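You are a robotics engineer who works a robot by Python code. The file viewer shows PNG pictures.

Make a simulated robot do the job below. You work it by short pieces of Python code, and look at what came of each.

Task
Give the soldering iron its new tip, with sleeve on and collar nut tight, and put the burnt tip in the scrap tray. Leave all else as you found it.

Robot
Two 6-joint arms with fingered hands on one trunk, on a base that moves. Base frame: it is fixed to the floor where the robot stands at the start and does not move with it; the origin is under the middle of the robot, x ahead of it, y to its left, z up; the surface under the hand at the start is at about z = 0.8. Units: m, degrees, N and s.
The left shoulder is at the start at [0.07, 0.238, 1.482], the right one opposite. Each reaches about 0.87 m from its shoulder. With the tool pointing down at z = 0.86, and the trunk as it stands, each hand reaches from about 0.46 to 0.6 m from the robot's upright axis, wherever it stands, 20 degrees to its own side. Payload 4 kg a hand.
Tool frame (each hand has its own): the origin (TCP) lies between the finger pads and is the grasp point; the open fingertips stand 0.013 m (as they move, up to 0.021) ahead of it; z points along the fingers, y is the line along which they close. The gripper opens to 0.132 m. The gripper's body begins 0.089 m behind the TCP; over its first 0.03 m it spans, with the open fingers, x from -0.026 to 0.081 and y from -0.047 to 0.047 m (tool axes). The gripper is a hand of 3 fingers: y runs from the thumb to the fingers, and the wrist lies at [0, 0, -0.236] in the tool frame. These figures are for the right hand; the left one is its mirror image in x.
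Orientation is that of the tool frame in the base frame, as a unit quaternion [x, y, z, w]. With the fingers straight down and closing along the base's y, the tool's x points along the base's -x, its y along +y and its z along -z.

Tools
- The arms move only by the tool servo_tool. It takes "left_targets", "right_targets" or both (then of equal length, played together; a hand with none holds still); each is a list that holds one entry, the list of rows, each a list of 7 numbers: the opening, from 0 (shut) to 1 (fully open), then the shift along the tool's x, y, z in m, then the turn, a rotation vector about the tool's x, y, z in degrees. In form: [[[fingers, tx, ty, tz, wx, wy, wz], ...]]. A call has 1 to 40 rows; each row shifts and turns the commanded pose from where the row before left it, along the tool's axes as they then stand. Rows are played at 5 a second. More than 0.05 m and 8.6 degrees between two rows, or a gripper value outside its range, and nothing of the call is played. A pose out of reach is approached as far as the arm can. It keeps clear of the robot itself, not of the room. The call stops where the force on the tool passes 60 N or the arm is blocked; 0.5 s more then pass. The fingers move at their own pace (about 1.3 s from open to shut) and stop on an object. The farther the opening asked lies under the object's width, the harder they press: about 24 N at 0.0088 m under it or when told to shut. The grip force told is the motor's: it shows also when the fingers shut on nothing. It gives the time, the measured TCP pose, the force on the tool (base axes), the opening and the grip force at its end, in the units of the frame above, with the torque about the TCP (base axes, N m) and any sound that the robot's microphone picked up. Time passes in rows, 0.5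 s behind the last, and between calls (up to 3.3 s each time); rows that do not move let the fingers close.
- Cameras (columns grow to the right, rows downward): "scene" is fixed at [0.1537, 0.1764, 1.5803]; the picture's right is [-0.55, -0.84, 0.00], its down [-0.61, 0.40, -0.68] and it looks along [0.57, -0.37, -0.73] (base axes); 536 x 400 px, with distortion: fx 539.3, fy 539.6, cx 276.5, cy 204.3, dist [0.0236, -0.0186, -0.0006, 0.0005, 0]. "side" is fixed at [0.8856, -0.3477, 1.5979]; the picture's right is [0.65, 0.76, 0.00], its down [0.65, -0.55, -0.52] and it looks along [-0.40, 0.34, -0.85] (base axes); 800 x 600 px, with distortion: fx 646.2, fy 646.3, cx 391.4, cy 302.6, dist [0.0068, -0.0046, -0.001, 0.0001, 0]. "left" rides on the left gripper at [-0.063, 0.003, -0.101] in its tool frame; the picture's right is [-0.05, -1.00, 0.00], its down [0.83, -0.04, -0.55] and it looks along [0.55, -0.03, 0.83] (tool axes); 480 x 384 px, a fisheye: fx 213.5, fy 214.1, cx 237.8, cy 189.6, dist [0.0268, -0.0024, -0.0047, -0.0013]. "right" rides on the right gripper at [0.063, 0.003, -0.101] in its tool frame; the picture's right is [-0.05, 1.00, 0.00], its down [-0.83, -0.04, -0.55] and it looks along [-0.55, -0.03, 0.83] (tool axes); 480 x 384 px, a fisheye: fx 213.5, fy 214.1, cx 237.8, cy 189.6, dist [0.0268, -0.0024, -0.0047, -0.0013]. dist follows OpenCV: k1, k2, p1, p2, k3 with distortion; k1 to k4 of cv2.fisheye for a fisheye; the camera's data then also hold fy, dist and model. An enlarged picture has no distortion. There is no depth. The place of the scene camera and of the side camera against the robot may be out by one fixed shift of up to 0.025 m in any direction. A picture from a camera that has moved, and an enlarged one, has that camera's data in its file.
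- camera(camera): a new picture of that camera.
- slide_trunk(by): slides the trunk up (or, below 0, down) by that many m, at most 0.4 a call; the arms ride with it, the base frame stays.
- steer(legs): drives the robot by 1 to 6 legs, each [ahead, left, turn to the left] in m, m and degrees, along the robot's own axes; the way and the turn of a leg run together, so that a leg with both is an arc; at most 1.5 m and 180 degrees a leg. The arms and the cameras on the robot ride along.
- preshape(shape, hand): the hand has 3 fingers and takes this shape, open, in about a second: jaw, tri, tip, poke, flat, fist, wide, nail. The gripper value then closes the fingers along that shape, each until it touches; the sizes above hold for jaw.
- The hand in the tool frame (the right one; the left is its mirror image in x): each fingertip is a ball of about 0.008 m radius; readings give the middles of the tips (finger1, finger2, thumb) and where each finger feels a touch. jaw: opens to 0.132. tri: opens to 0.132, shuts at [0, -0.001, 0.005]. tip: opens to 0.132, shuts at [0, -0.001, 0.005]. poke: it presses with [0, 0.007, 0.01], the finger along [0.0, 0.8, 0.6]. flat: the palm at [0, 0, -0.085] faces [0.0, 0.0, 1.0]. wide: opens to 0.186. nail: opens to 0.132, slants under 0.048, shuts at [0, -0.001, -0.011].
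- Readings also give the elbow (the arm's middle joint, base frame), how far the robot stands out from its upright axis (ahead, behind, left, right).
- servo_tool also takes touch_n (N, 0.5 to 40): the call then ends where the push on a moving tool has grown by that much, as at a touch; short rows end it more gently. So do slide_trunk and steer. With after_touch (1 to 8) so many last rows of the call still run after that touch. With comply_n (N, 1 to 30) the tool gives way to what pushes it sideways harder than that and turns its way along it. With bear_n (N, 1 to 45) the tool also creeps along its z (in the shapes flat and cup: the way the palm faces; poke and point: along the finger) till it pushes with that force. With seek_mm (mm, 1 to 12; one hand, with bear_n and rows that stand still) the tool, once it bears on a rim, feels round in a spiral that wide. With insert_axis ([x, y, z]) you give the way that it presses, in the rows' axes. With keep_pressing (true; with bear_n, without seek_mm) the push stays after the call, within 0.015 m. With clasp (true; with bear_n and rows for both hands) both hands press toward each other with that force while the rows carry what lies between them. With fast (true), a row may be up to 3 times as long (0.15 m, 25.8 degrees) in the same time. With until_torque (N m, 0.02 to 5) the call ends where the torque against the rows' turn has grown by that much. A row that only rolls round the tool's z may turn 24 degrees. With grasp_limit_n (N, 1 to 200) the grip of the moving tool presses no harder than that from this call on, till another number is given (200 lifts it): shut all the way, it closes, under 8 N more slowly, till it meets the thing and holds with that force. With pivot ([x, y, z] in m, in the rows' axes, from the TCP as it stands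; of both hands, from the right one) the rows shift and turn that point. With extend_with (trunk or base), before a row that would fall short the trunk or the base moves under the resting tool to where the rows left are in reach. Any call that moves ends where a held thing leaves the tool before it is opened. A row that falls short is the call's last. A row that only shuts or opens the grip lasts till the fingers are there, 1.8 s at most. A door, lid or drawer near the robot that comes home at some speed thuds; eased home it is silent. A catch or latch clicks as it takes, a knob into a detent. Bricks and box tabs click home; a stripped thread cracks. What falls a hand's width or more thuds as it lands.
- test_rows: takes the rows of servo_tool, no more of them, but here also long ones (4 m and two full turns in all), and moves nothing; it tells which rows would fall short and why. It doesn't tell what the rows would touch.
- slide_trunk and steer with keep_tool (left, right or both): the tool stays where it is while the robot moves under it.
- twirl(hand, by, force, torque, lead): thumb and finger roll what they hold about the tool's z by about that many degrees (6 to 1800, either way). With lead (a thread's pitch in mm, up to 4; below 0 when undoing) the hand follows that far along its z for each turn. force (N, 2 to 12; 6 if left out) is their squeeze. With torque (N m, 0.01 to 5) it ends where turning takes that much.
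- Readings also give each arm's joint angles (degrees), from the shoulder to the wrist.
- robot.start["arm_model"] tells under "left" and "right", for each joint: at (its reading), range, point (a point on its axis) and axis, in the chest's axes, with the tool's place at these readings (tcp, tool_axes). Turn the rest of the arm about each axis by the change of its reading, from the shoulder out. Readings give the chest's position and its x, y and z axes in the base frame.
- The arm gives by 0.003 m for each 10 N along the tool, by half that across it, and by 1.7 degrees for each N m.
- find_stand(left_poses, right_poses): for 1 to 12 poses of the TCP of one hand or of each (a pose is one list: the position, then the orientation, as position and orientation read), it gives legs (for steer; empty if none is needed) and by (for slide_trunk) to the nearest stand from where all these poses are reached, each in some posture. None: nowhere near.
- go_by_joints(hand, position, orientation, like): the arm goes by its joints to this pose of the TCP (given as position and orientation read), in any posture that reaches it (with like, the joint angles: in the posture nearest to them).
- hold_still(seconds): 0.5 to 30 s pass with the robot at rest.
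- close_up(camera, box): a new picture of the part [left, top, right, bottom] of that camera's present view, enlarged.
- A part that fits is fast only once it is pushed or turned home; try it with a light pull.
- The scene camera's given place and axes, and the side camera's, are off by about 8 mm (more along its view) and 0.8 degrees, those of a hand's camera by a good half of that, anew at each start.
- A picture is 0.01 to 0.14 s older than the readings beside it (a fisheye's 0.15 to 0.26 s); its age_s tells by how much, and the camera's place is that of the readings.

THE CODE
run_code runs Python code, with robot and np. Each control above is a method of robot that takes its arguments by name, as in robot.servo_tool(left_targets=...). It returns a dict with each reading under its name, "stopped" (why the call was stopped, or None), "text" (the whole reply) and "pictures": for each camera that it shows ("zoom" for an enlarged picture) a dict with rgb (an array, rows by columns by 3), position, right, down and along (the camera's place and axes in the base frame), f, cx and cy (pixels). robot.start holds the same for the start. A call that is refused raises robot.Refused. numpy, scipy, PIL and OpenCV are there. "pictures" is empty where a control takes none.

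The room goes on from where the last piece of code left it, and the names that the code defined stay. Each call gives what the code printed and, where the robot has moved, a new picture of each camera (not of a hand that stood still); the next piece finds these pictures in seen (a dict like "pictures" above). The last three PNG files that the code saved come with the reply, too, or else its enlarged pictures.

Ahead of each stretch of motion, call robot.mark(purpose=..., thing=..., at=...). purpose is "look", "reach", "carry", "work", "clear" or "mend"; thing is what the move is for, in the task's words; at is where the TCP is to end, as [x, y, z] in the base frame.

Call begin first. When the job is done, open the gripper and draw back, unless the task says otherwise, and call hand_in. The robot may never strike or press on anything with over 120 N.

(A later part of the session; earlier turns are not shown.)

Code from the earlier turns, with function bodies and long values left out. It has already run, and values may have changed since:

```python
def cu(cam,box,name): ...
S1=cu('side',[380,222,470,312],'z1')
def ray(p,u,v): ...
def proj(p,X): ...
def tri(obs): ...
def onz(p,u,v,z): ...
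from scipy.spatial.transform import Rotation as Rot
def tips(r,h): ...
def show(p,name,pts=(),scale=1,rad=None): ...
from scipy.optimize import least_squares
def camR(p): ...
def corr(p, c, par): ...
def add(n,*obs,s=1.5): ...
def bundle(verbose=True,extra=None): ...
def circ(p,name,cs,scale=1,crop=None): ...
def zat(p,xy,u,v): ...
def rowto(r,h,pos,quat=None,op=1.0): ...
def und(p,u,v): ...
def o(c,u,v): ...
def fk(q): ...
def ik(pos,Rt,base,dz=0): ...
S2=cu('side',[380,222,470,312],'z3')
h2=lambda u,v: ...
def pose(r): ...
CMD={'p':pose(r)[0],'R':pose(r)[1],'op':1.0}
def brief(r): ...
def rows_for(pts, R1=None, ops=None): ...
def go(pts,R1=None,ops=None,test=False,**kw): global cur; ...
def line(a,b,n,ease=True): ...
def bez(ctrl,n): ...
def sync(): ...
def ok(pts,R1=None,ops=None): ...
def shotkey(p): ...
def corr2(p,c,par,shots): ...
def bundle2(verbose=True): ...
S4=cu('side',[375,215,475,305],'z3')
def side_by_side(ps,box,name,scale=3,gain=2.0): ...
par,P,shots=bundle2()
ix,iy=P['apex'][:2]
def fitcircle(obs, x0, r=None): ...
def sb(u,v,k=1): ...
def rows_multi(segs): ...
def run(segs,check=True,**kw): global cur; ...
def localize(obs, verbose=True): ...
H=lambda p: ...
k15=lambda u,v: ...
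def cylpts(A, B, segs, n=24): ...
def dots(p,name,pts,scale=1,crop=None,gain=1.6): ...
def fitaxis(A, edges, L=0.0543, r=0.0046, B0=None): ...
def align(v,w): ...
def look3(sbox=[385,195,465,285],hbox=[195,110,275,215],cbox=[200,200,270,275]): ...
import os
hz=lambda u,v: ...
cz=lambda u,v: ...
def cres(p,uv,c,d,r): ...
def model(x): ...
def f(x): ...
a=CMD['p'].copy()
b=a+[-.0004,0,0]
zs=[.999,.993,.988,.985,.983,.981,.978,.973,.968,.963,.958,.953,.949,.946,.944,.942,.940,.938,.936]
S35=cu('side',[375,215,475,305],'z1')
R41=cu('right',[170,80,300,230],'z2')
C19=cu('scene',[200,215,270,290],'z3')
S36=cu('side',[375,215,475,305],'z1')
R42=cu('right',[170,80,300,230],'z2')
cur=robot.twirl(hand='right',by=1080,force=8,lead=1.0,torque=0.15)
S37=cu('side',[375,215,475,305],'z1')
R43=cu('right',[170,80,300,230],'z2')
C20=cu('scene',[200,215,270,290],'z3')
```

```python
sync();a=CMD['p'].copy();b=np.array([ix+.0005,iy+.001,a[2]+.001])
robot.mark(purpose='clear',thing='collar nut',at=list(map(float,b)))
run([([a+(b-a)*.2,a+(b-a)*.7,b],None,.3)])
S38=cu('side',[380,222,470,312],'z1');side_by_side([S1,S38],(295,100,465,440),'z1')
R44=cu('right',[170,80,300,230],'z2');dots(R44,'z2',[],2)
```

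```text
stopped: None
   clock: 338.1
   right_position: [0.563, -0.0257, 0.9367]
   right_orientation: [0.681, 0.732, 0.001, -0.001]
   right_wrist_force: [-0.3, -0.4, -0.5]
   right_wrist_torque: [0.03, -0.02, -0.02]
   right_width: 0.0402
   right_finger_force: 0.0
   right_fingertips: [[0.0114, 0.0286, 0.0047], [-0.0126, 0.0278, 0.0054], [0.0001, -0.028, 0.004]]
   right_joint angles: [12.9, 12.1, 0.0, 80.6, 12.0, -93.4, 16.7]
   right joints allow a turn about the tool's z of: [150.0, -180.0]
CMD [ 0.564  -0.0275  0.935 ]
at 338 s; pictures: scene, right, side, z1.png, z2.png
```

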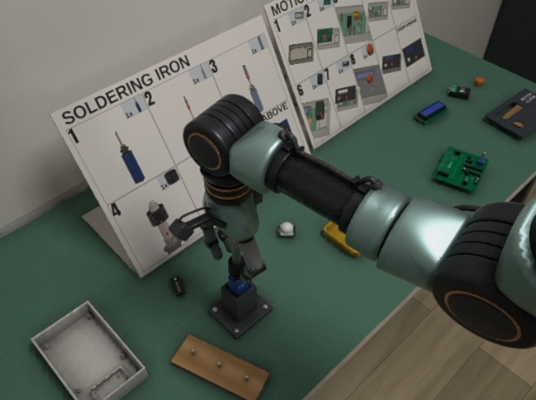

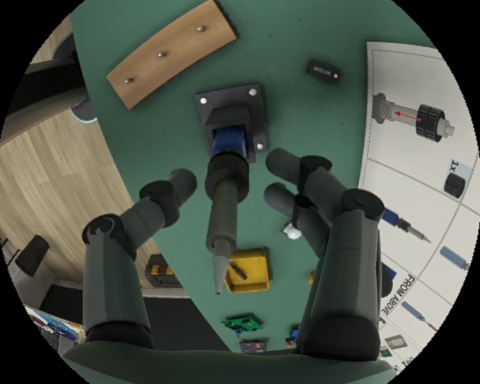

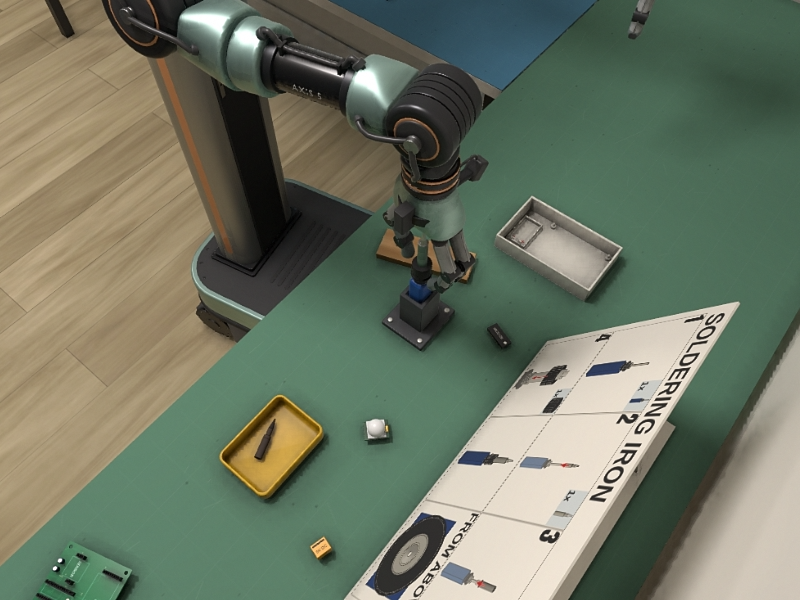

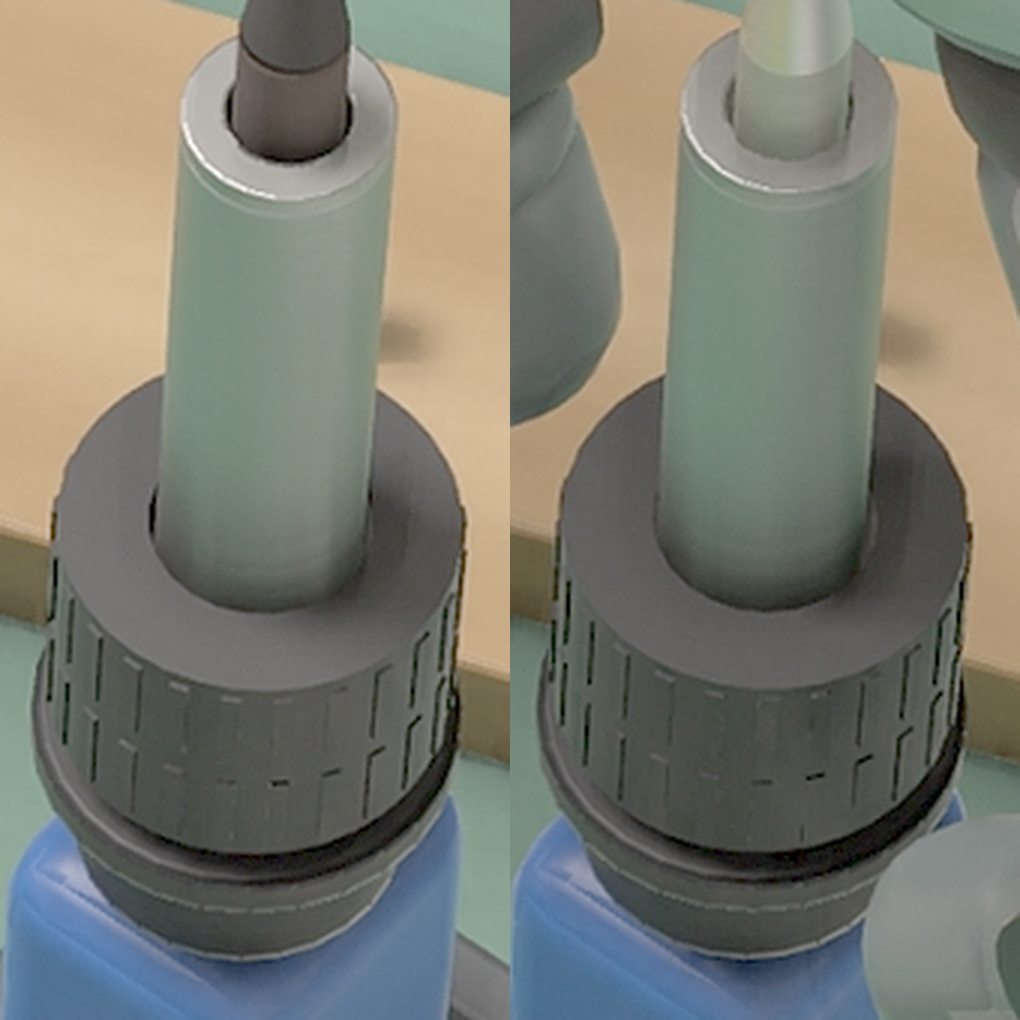

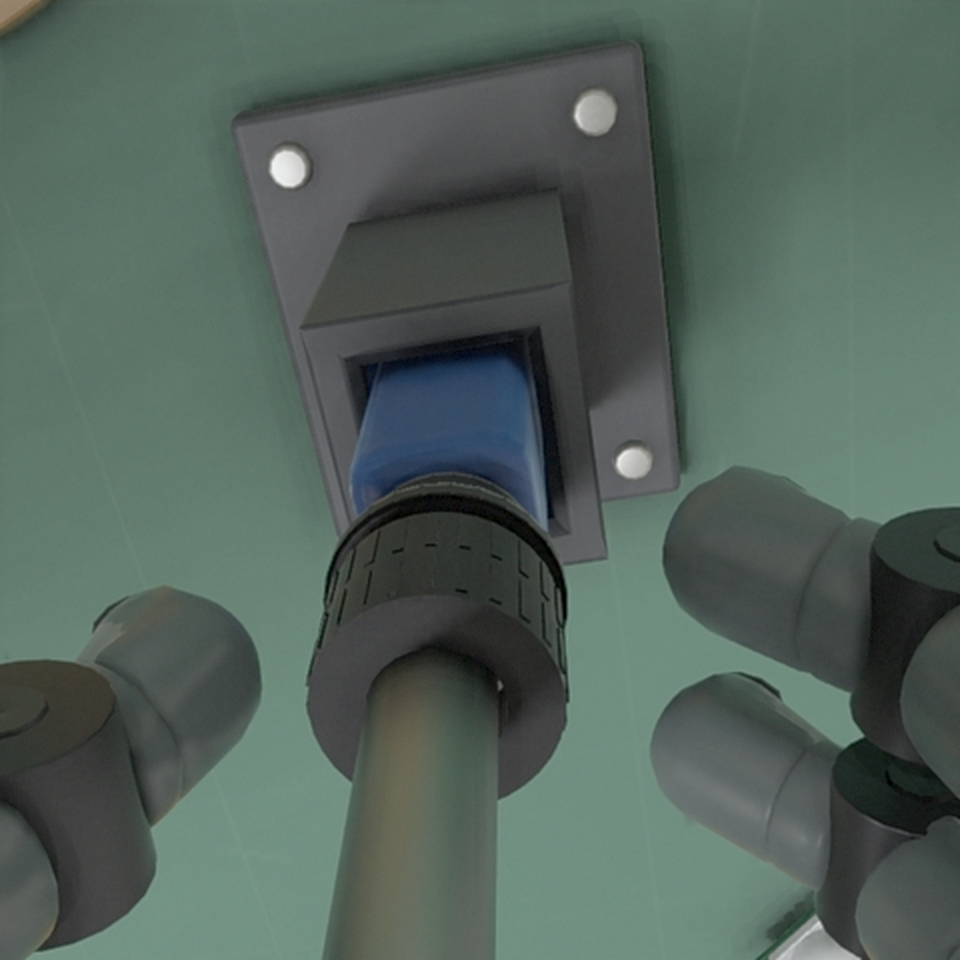

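```python
from scipy.ndimage import map_coordinates,gaussian_filter
def grey(p): return p['rgb'].astype(float).mean(2)
def reg(A,B,pts):
    # shift (du,dv) of B against A on given sample points
    A=gaussian_filter(A,.8);B=gaussian_filter(B,.8);a=map_coordinates(A,[pts[:,1],pts[:,0]],order=3)
    def f(x):
        b=map_coordinates(B,[pts[:,1]+x[1],pts[:,0]+x[0]],order=3);M=np.c_[b,np.ones_like(b)];return M@np.linalg.lstsq(M,a,rcond=None)[0]-a
    s=least_squares(f,[-1.,0.],diff_step=None,x_scale=1,bounds=([-6,-6],[6,6]));return np.round(s.x,2),round(np.sqrt(2*s.cost/len(a)),2)
s1=corr(S1,'side',par)
def ring(z,r,a0,a1,w=3):
    out=[]
    for t in np.radians(np.linspace(a0,a1,120)):
        c=proj(s1,[ix+r*np.cos(t),iy+r*np.sin(t),z]);c0=proj(s1,[ix,iy,z]);n=(c-c0)/np.linalg.norm(c-c0)
        out+=[c+n*k for k in np.linspace(-w,w,7)]
    return np.array(out)
S39=[cu('side',[380,222,470,312],'zq') for _ in range(3)];os.remove('zq.png')
B=np.mean([grey(p) for p in S39+[S38]],0);A=(grey(S1)+grey(S2))/2
for nm,args in dict(nut_top_far=(.9368,.0123,40,90),nut_top_far2=(.9368,.0123,180,230),nut_top_front=(.9368,.0123,-100,10),nut_bottom=(.9195,.0123,-110,-10),flange=(.9165,.0132,-130,-20),neck=(.908,.0105,-110,-20)).items():
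    print(nm,reg(A,B,ring(*args)))
pf=lambda G:G[375:430,368:380].mean(1)
for v,x_,y_ in zip(range(375,430),pf(A),pf(B)): print(v,round(x_,1),round(y_,1),end=' | ')
```

```text
nut_top_far (array([-1.66, -0.68]), np.float64(10.49))
nut_top_far2 (array([-1.31, -1.72]), np.float64(6.3))
nut_top_front (array([-2.41, -1.08]), np.float64(5.45))
nut_bottom (array([-2.31, -0.58]), np.float64(3.12))
flange (array([-1.52, -0.62]), np.float64(2.53))
neck (array([-1.  , -0.18]), np.float64(1.0))
375 25.1 21.0 | 376 25.6 20.7 | 377 25.2 20.8 | 378 25.7 21.5 | 379 25.2 21.4 | 380 24.5 21.1 | 381 24.1 20.8 | 382 25.5 23.0 | 383 25.4 14.6 | 384 9.3 2.0 | 385 1.1 1.9 | 386 2.3 2.4 | 387 3.3 2.4 | 388 4.9 2.6 | 389 7.0 4.9 | 390 10.9 10.4 | 391 18.4 19.6 | 392 22.3 13.6 | 393 10.2 3.7 | 394 7.6 9.4 | 395 17.5 20.5 | 396 24.2 23.4 | 397 25.9 25.6 | 398 26.7 25.3 | 399 25.8 24.7 | 400 25.1 23.9 | 401 24.6 24.3 | 402 29.2 32.5 | 403 36.0 31.6 | 404 24.1 20.9 | 405 20.0 20.0 | 406 20.8 20.1 | 407 20.4 19.8 | 408 19.8 19.4 | 409 19.5 19.1 | 410 19.2 18.9 | 411 18.1 18.0 | 412 17.0 16.4 | 413 16.0 15.6 | 414 15.1 15.0 | 415 14.6 13.9 | 416 13.0 11.3 | 417 12.0 19.0 | 418 29.7 45.8 | 419 42.9 28.8 | 420 19.4 7.2 | 421 14.7 14.0 | 422 20.0 15.3 | 423 21.5 17.3 | 424 25.1 20.8 | 425 28.6 23.8 | 426 31.8 27.5 | 427 36.3 31.8 | 428 40.5 36.2 | 429 44.8 40.1 |
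at 338 s; pictures: 262_zoom.png, 263_zoom.png, 264_zoom.png
```

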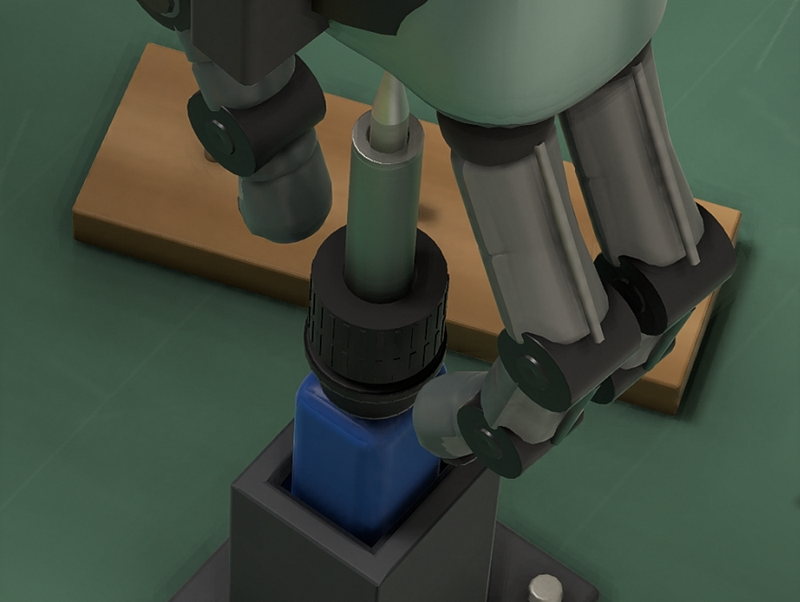

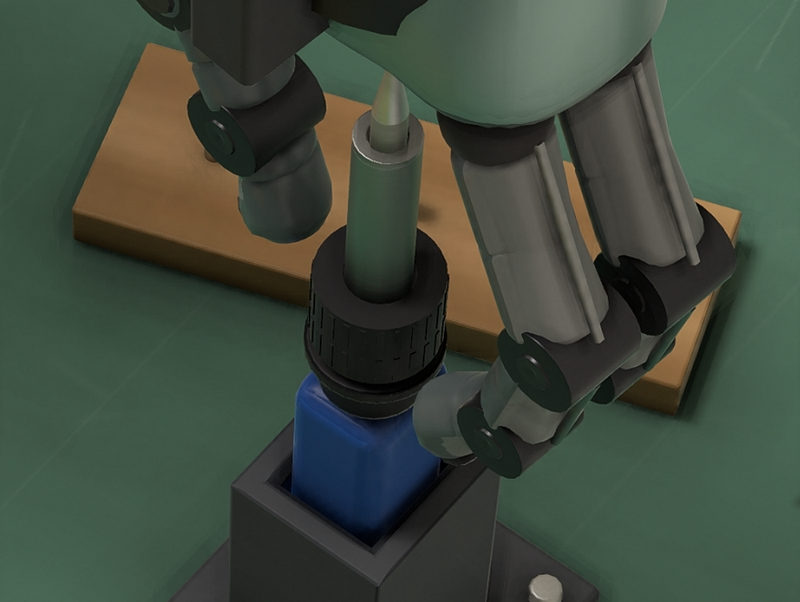

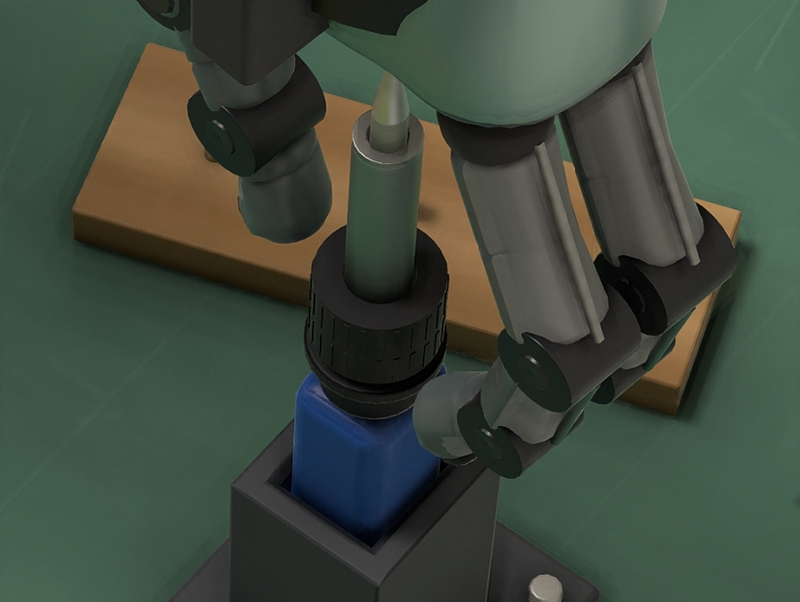

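```python
a=CMD['p'].copy();b=a+CMD['R'].apply([-.0009,-.0013,.0012])
robot.mark(purpose='work',thing='collar nut',at=list(map(float,b)))
run([([b],None,.2),([b],None,0.)],grasp_limit_n=12)
q0=Rot.from_quat(cur['right_orientation'])
S40=cu('side',[380,222,470,312],'z1')
cur=robot.servo_tool(right_targets=[[[0,0,0,0,0,0,2.5]]*14],until_torque=0.16,grasp_limit_n=12);brief(cur)
print('turned',np.degrees((q0.inv()*Rot.from_quat(cur['right_orientation'])).as_rotvec()))
S41=cu('side',[380,222,470,312],'z1');side_by_side([S40,S41],(295,200,465,440),'z1')
R45=cu('right',[170,80,300,230],'z2');dots(R45,'z2',[],2)
```

```text
stopped: None
   clock: 339.6
   right_position: [0.5631, -0.0277, 0.9332]
   right_orientation: [0.681, 0.732, 0.001, -0.001]
   right_wrist_force: [-0.2, -0.6, 1.2]
   right_wrist_torque: [-0.03, -0.03, -0.03]
   right_width: 0.0149
   right_finger_force: 4.5
   right_fingertips: [[0.0122, 0.0138, 0.0057], [-0.0115, 0.0168, 0.0046], [0.0002, -0.0187, 0.005]]
   right_touch: [[0.0073, 0.008, 0.0067], -, [-0.0008, -0.0115, 0.0046]]
   right_joint angles: [12.7, 12.2, 0.0, 80.6, 12.1, -93.2, 16.7]
   right joints allow a turn about the tool's z of: [150.0, -180.0]
CMD [ 0.5627 -0.0285  0.9338]
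stopped: stopped in row 8 (right hand): the torque grew by the amount asked; the commanded pose is now the measured one
   clock: 342.4
   right_position: [0.5626, -0.0264, 0.9332]
   right_orientation: [0.786, 0.618, 0.002, -0.003]
   right_wrist_force: [-0.8, 1.5, 0.7]
   right_wrist_torque: [0.01, 0.01, 0.18]
   right_width: 0.0151
   right_finger_force: 11.7
   right_fingertips: [[0.0118, 0.0116, 0.0045], [-0.0118, 0.0158, 0.0051], [0.0002, -0.0166, 0.004]]
   right_touch: [[0.007, 0.0091, 0.0053], [-0.0078, 0.0106, 0.0056], [0.0002, -0.0098, 0.0047]]
   right_joint angles: [12.5, 12.2, 0.0, 80.8, 12.3, -93.1, 34.4]
   right joints allow a turn about the tool's z of: [130.0, -200.0]
   stopped in row 8 (right hand): the torque grew by the amount asked; the commanded pose is now the measured one
turned [ 0.0473  0.2479 17.7811]
at 342 s; pictures: scene, right, side, z1.png, z2.png
```

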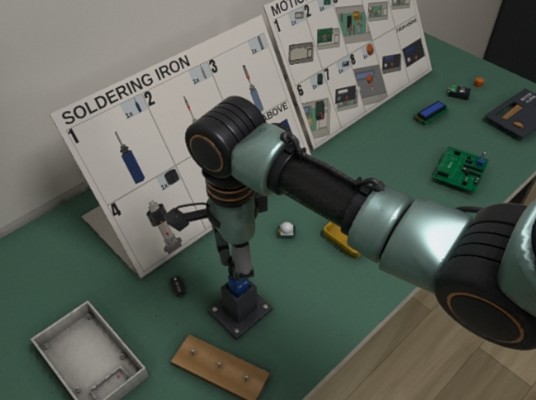

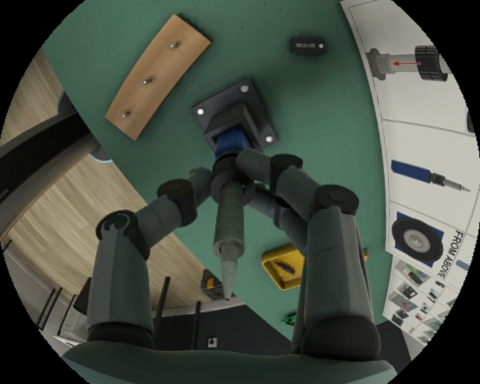

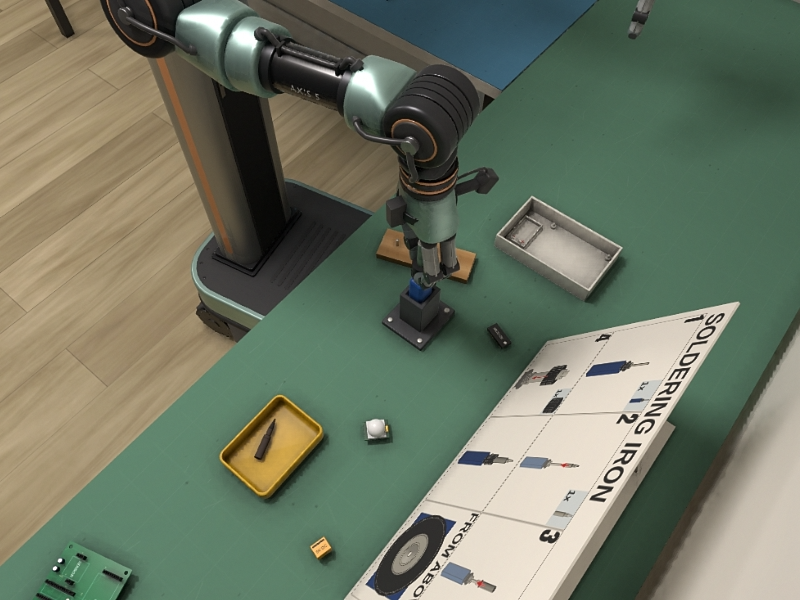

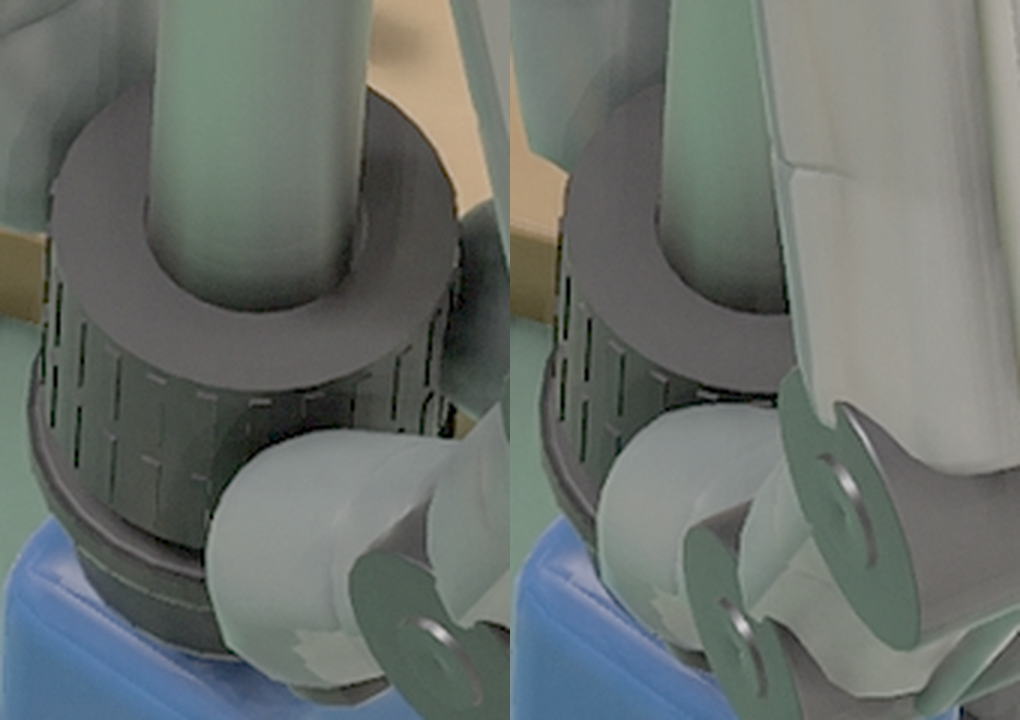

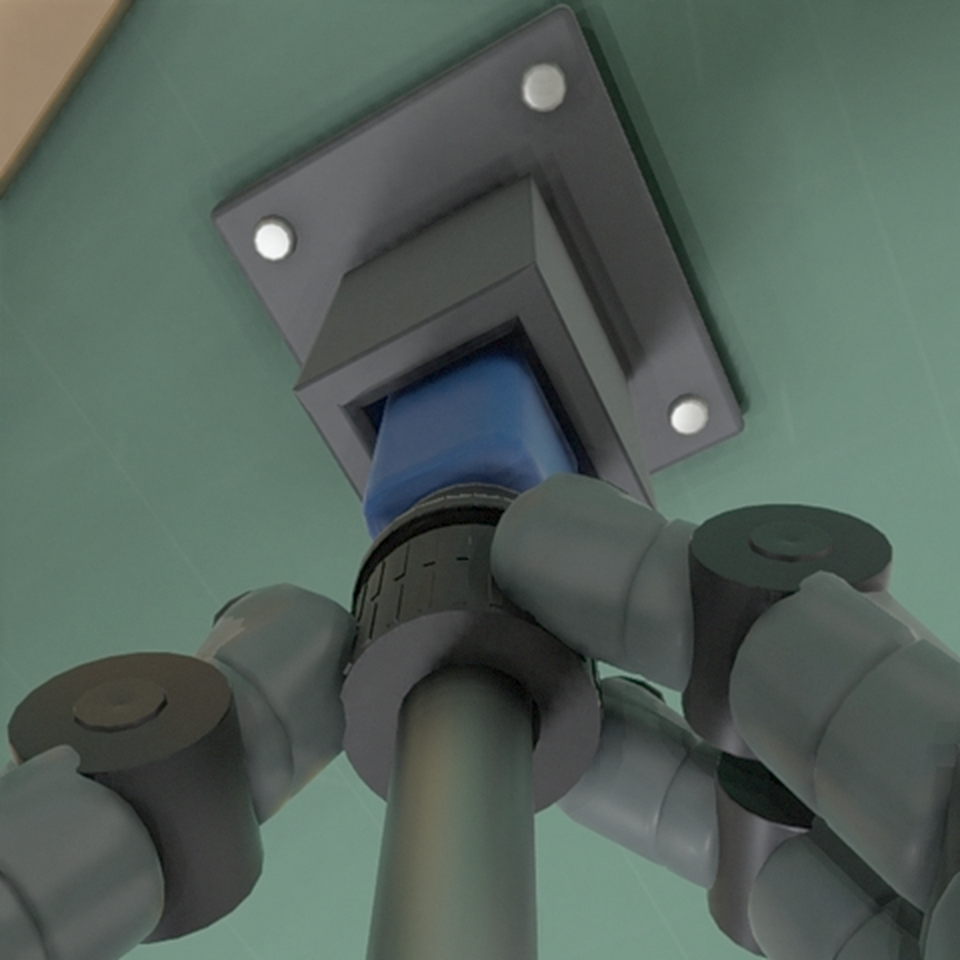

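```python
sync();a=CMD['p'].copy();g=np.array([.535,-.17,1.045])
robot.mark(purpose='clear',thing='soldering iron',at=list(map(float,g)))
up=[a+[0,0,d] for d in(.008,.024,.046,.07,.09)]
arc=bez([up[-1],[a[0],a[1]-.005,1.05],[.55,-.10,1.048],g],6)
R1=Rot.from_euler('z',30,degrees=True)*CMD['R']
run([([a],None,.35),(up,None,[.4,.45,.5,.55,.6]),(arc,R1,np.linspace(.68,1,6))],grasp_limit_n=200)
S42=cu('side',[380,222,470,312],'z1');side_by_side([S1,S42],(295,40,465,440),'z1',2)
C21=cu('scene',[150,170,420,400],'z2');dots(C21,'z2',[],1.6,gain=1.2)
S43=cu('side',[200,190,640,580],'z3')
```

```text
stopped: None
   clock: 346.7
   right_position: [0.5345, -0.1732, 1.045]
   right_orientation: [0.6, 0.8, 0.005, -0.001]
   right_wrist_force: [-0.6, 0.7, 0.1]
   right_wrist_torque: [0.02, 0.02, 0.01]
   right_width: 0.1322
   right_finger_force: 0.1
   right_fingertips: [[0.0121, 0.0735, 0.0057], [-0.0127, 0.0737, 0.0049], [0.0003, -0.0747, 0.004]]
   right_joint angles: [-3.6, 49.6, 0.0, 104.2, 49.9, -95.1, 17.2]
   right joints allow a turn about the tool's z of: [150.0, -180.0]
CMD [ 0.535 -0.17   1.045]
at 347 s; pictures: scene, right, side, z1.png, z2.png, z3.png
```

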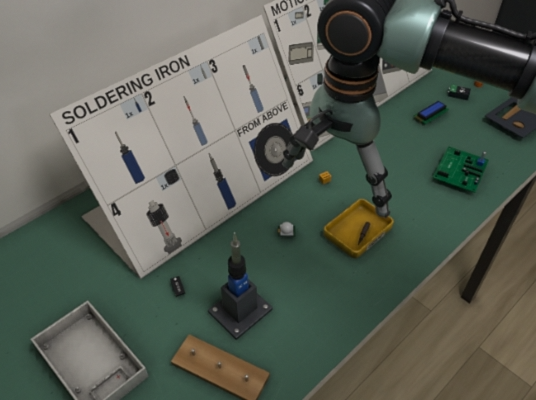

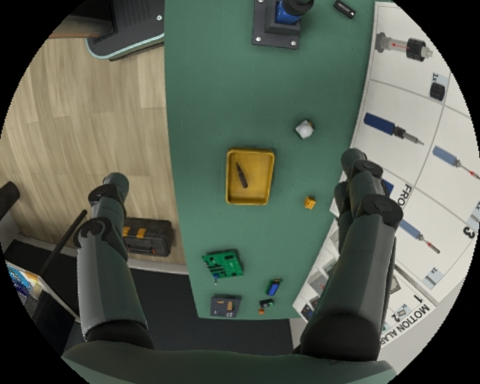

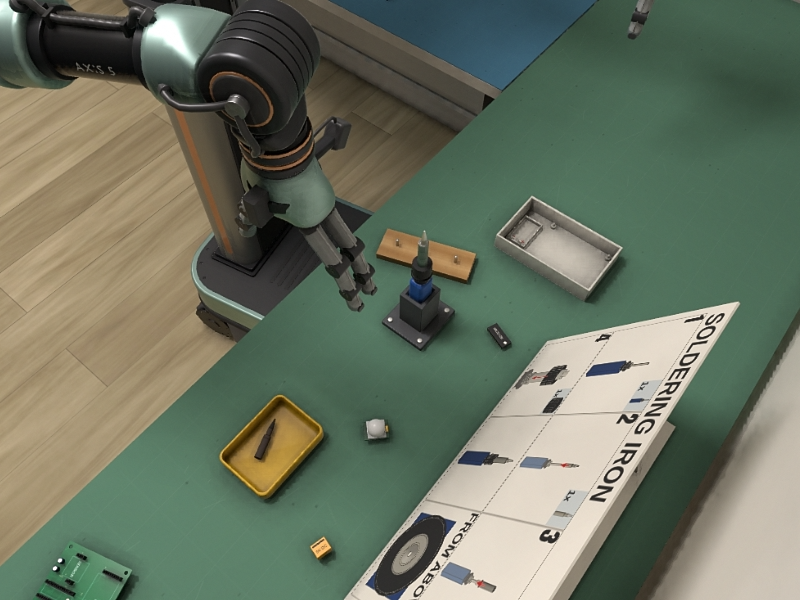

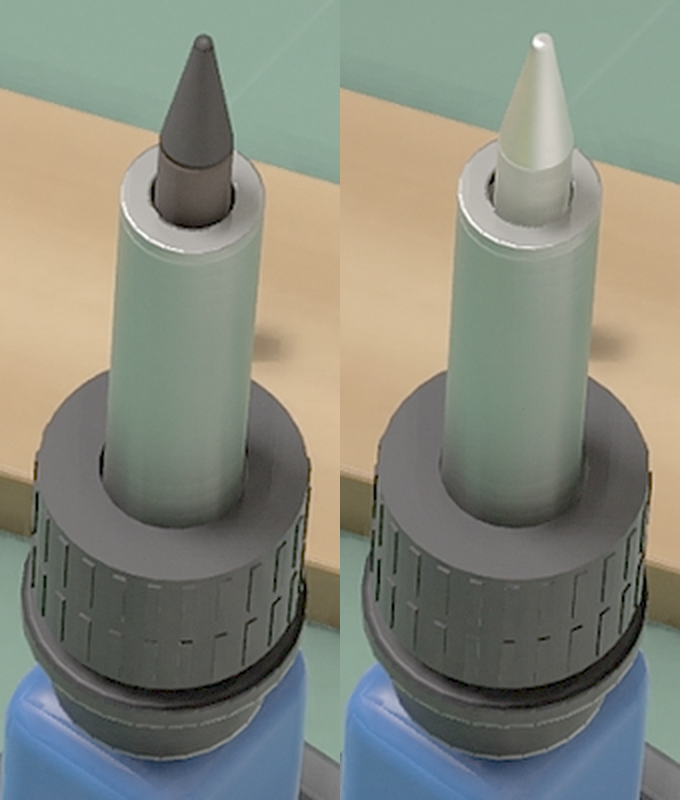

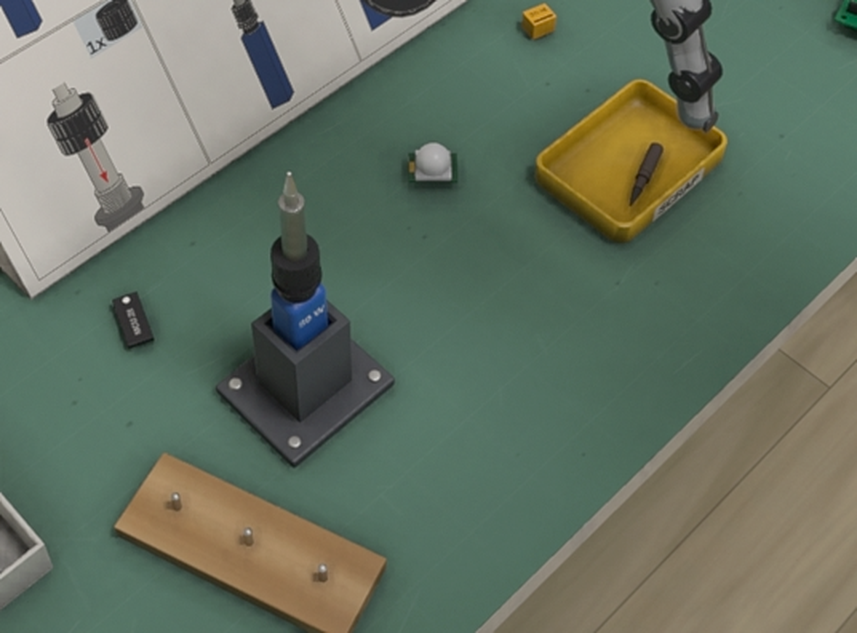

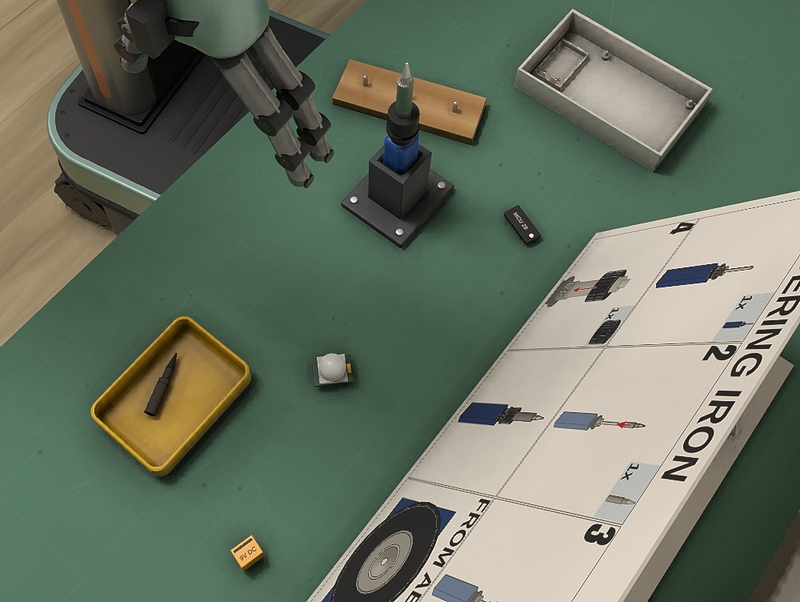

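Request:
hand_in()

```text
Handed in.
```

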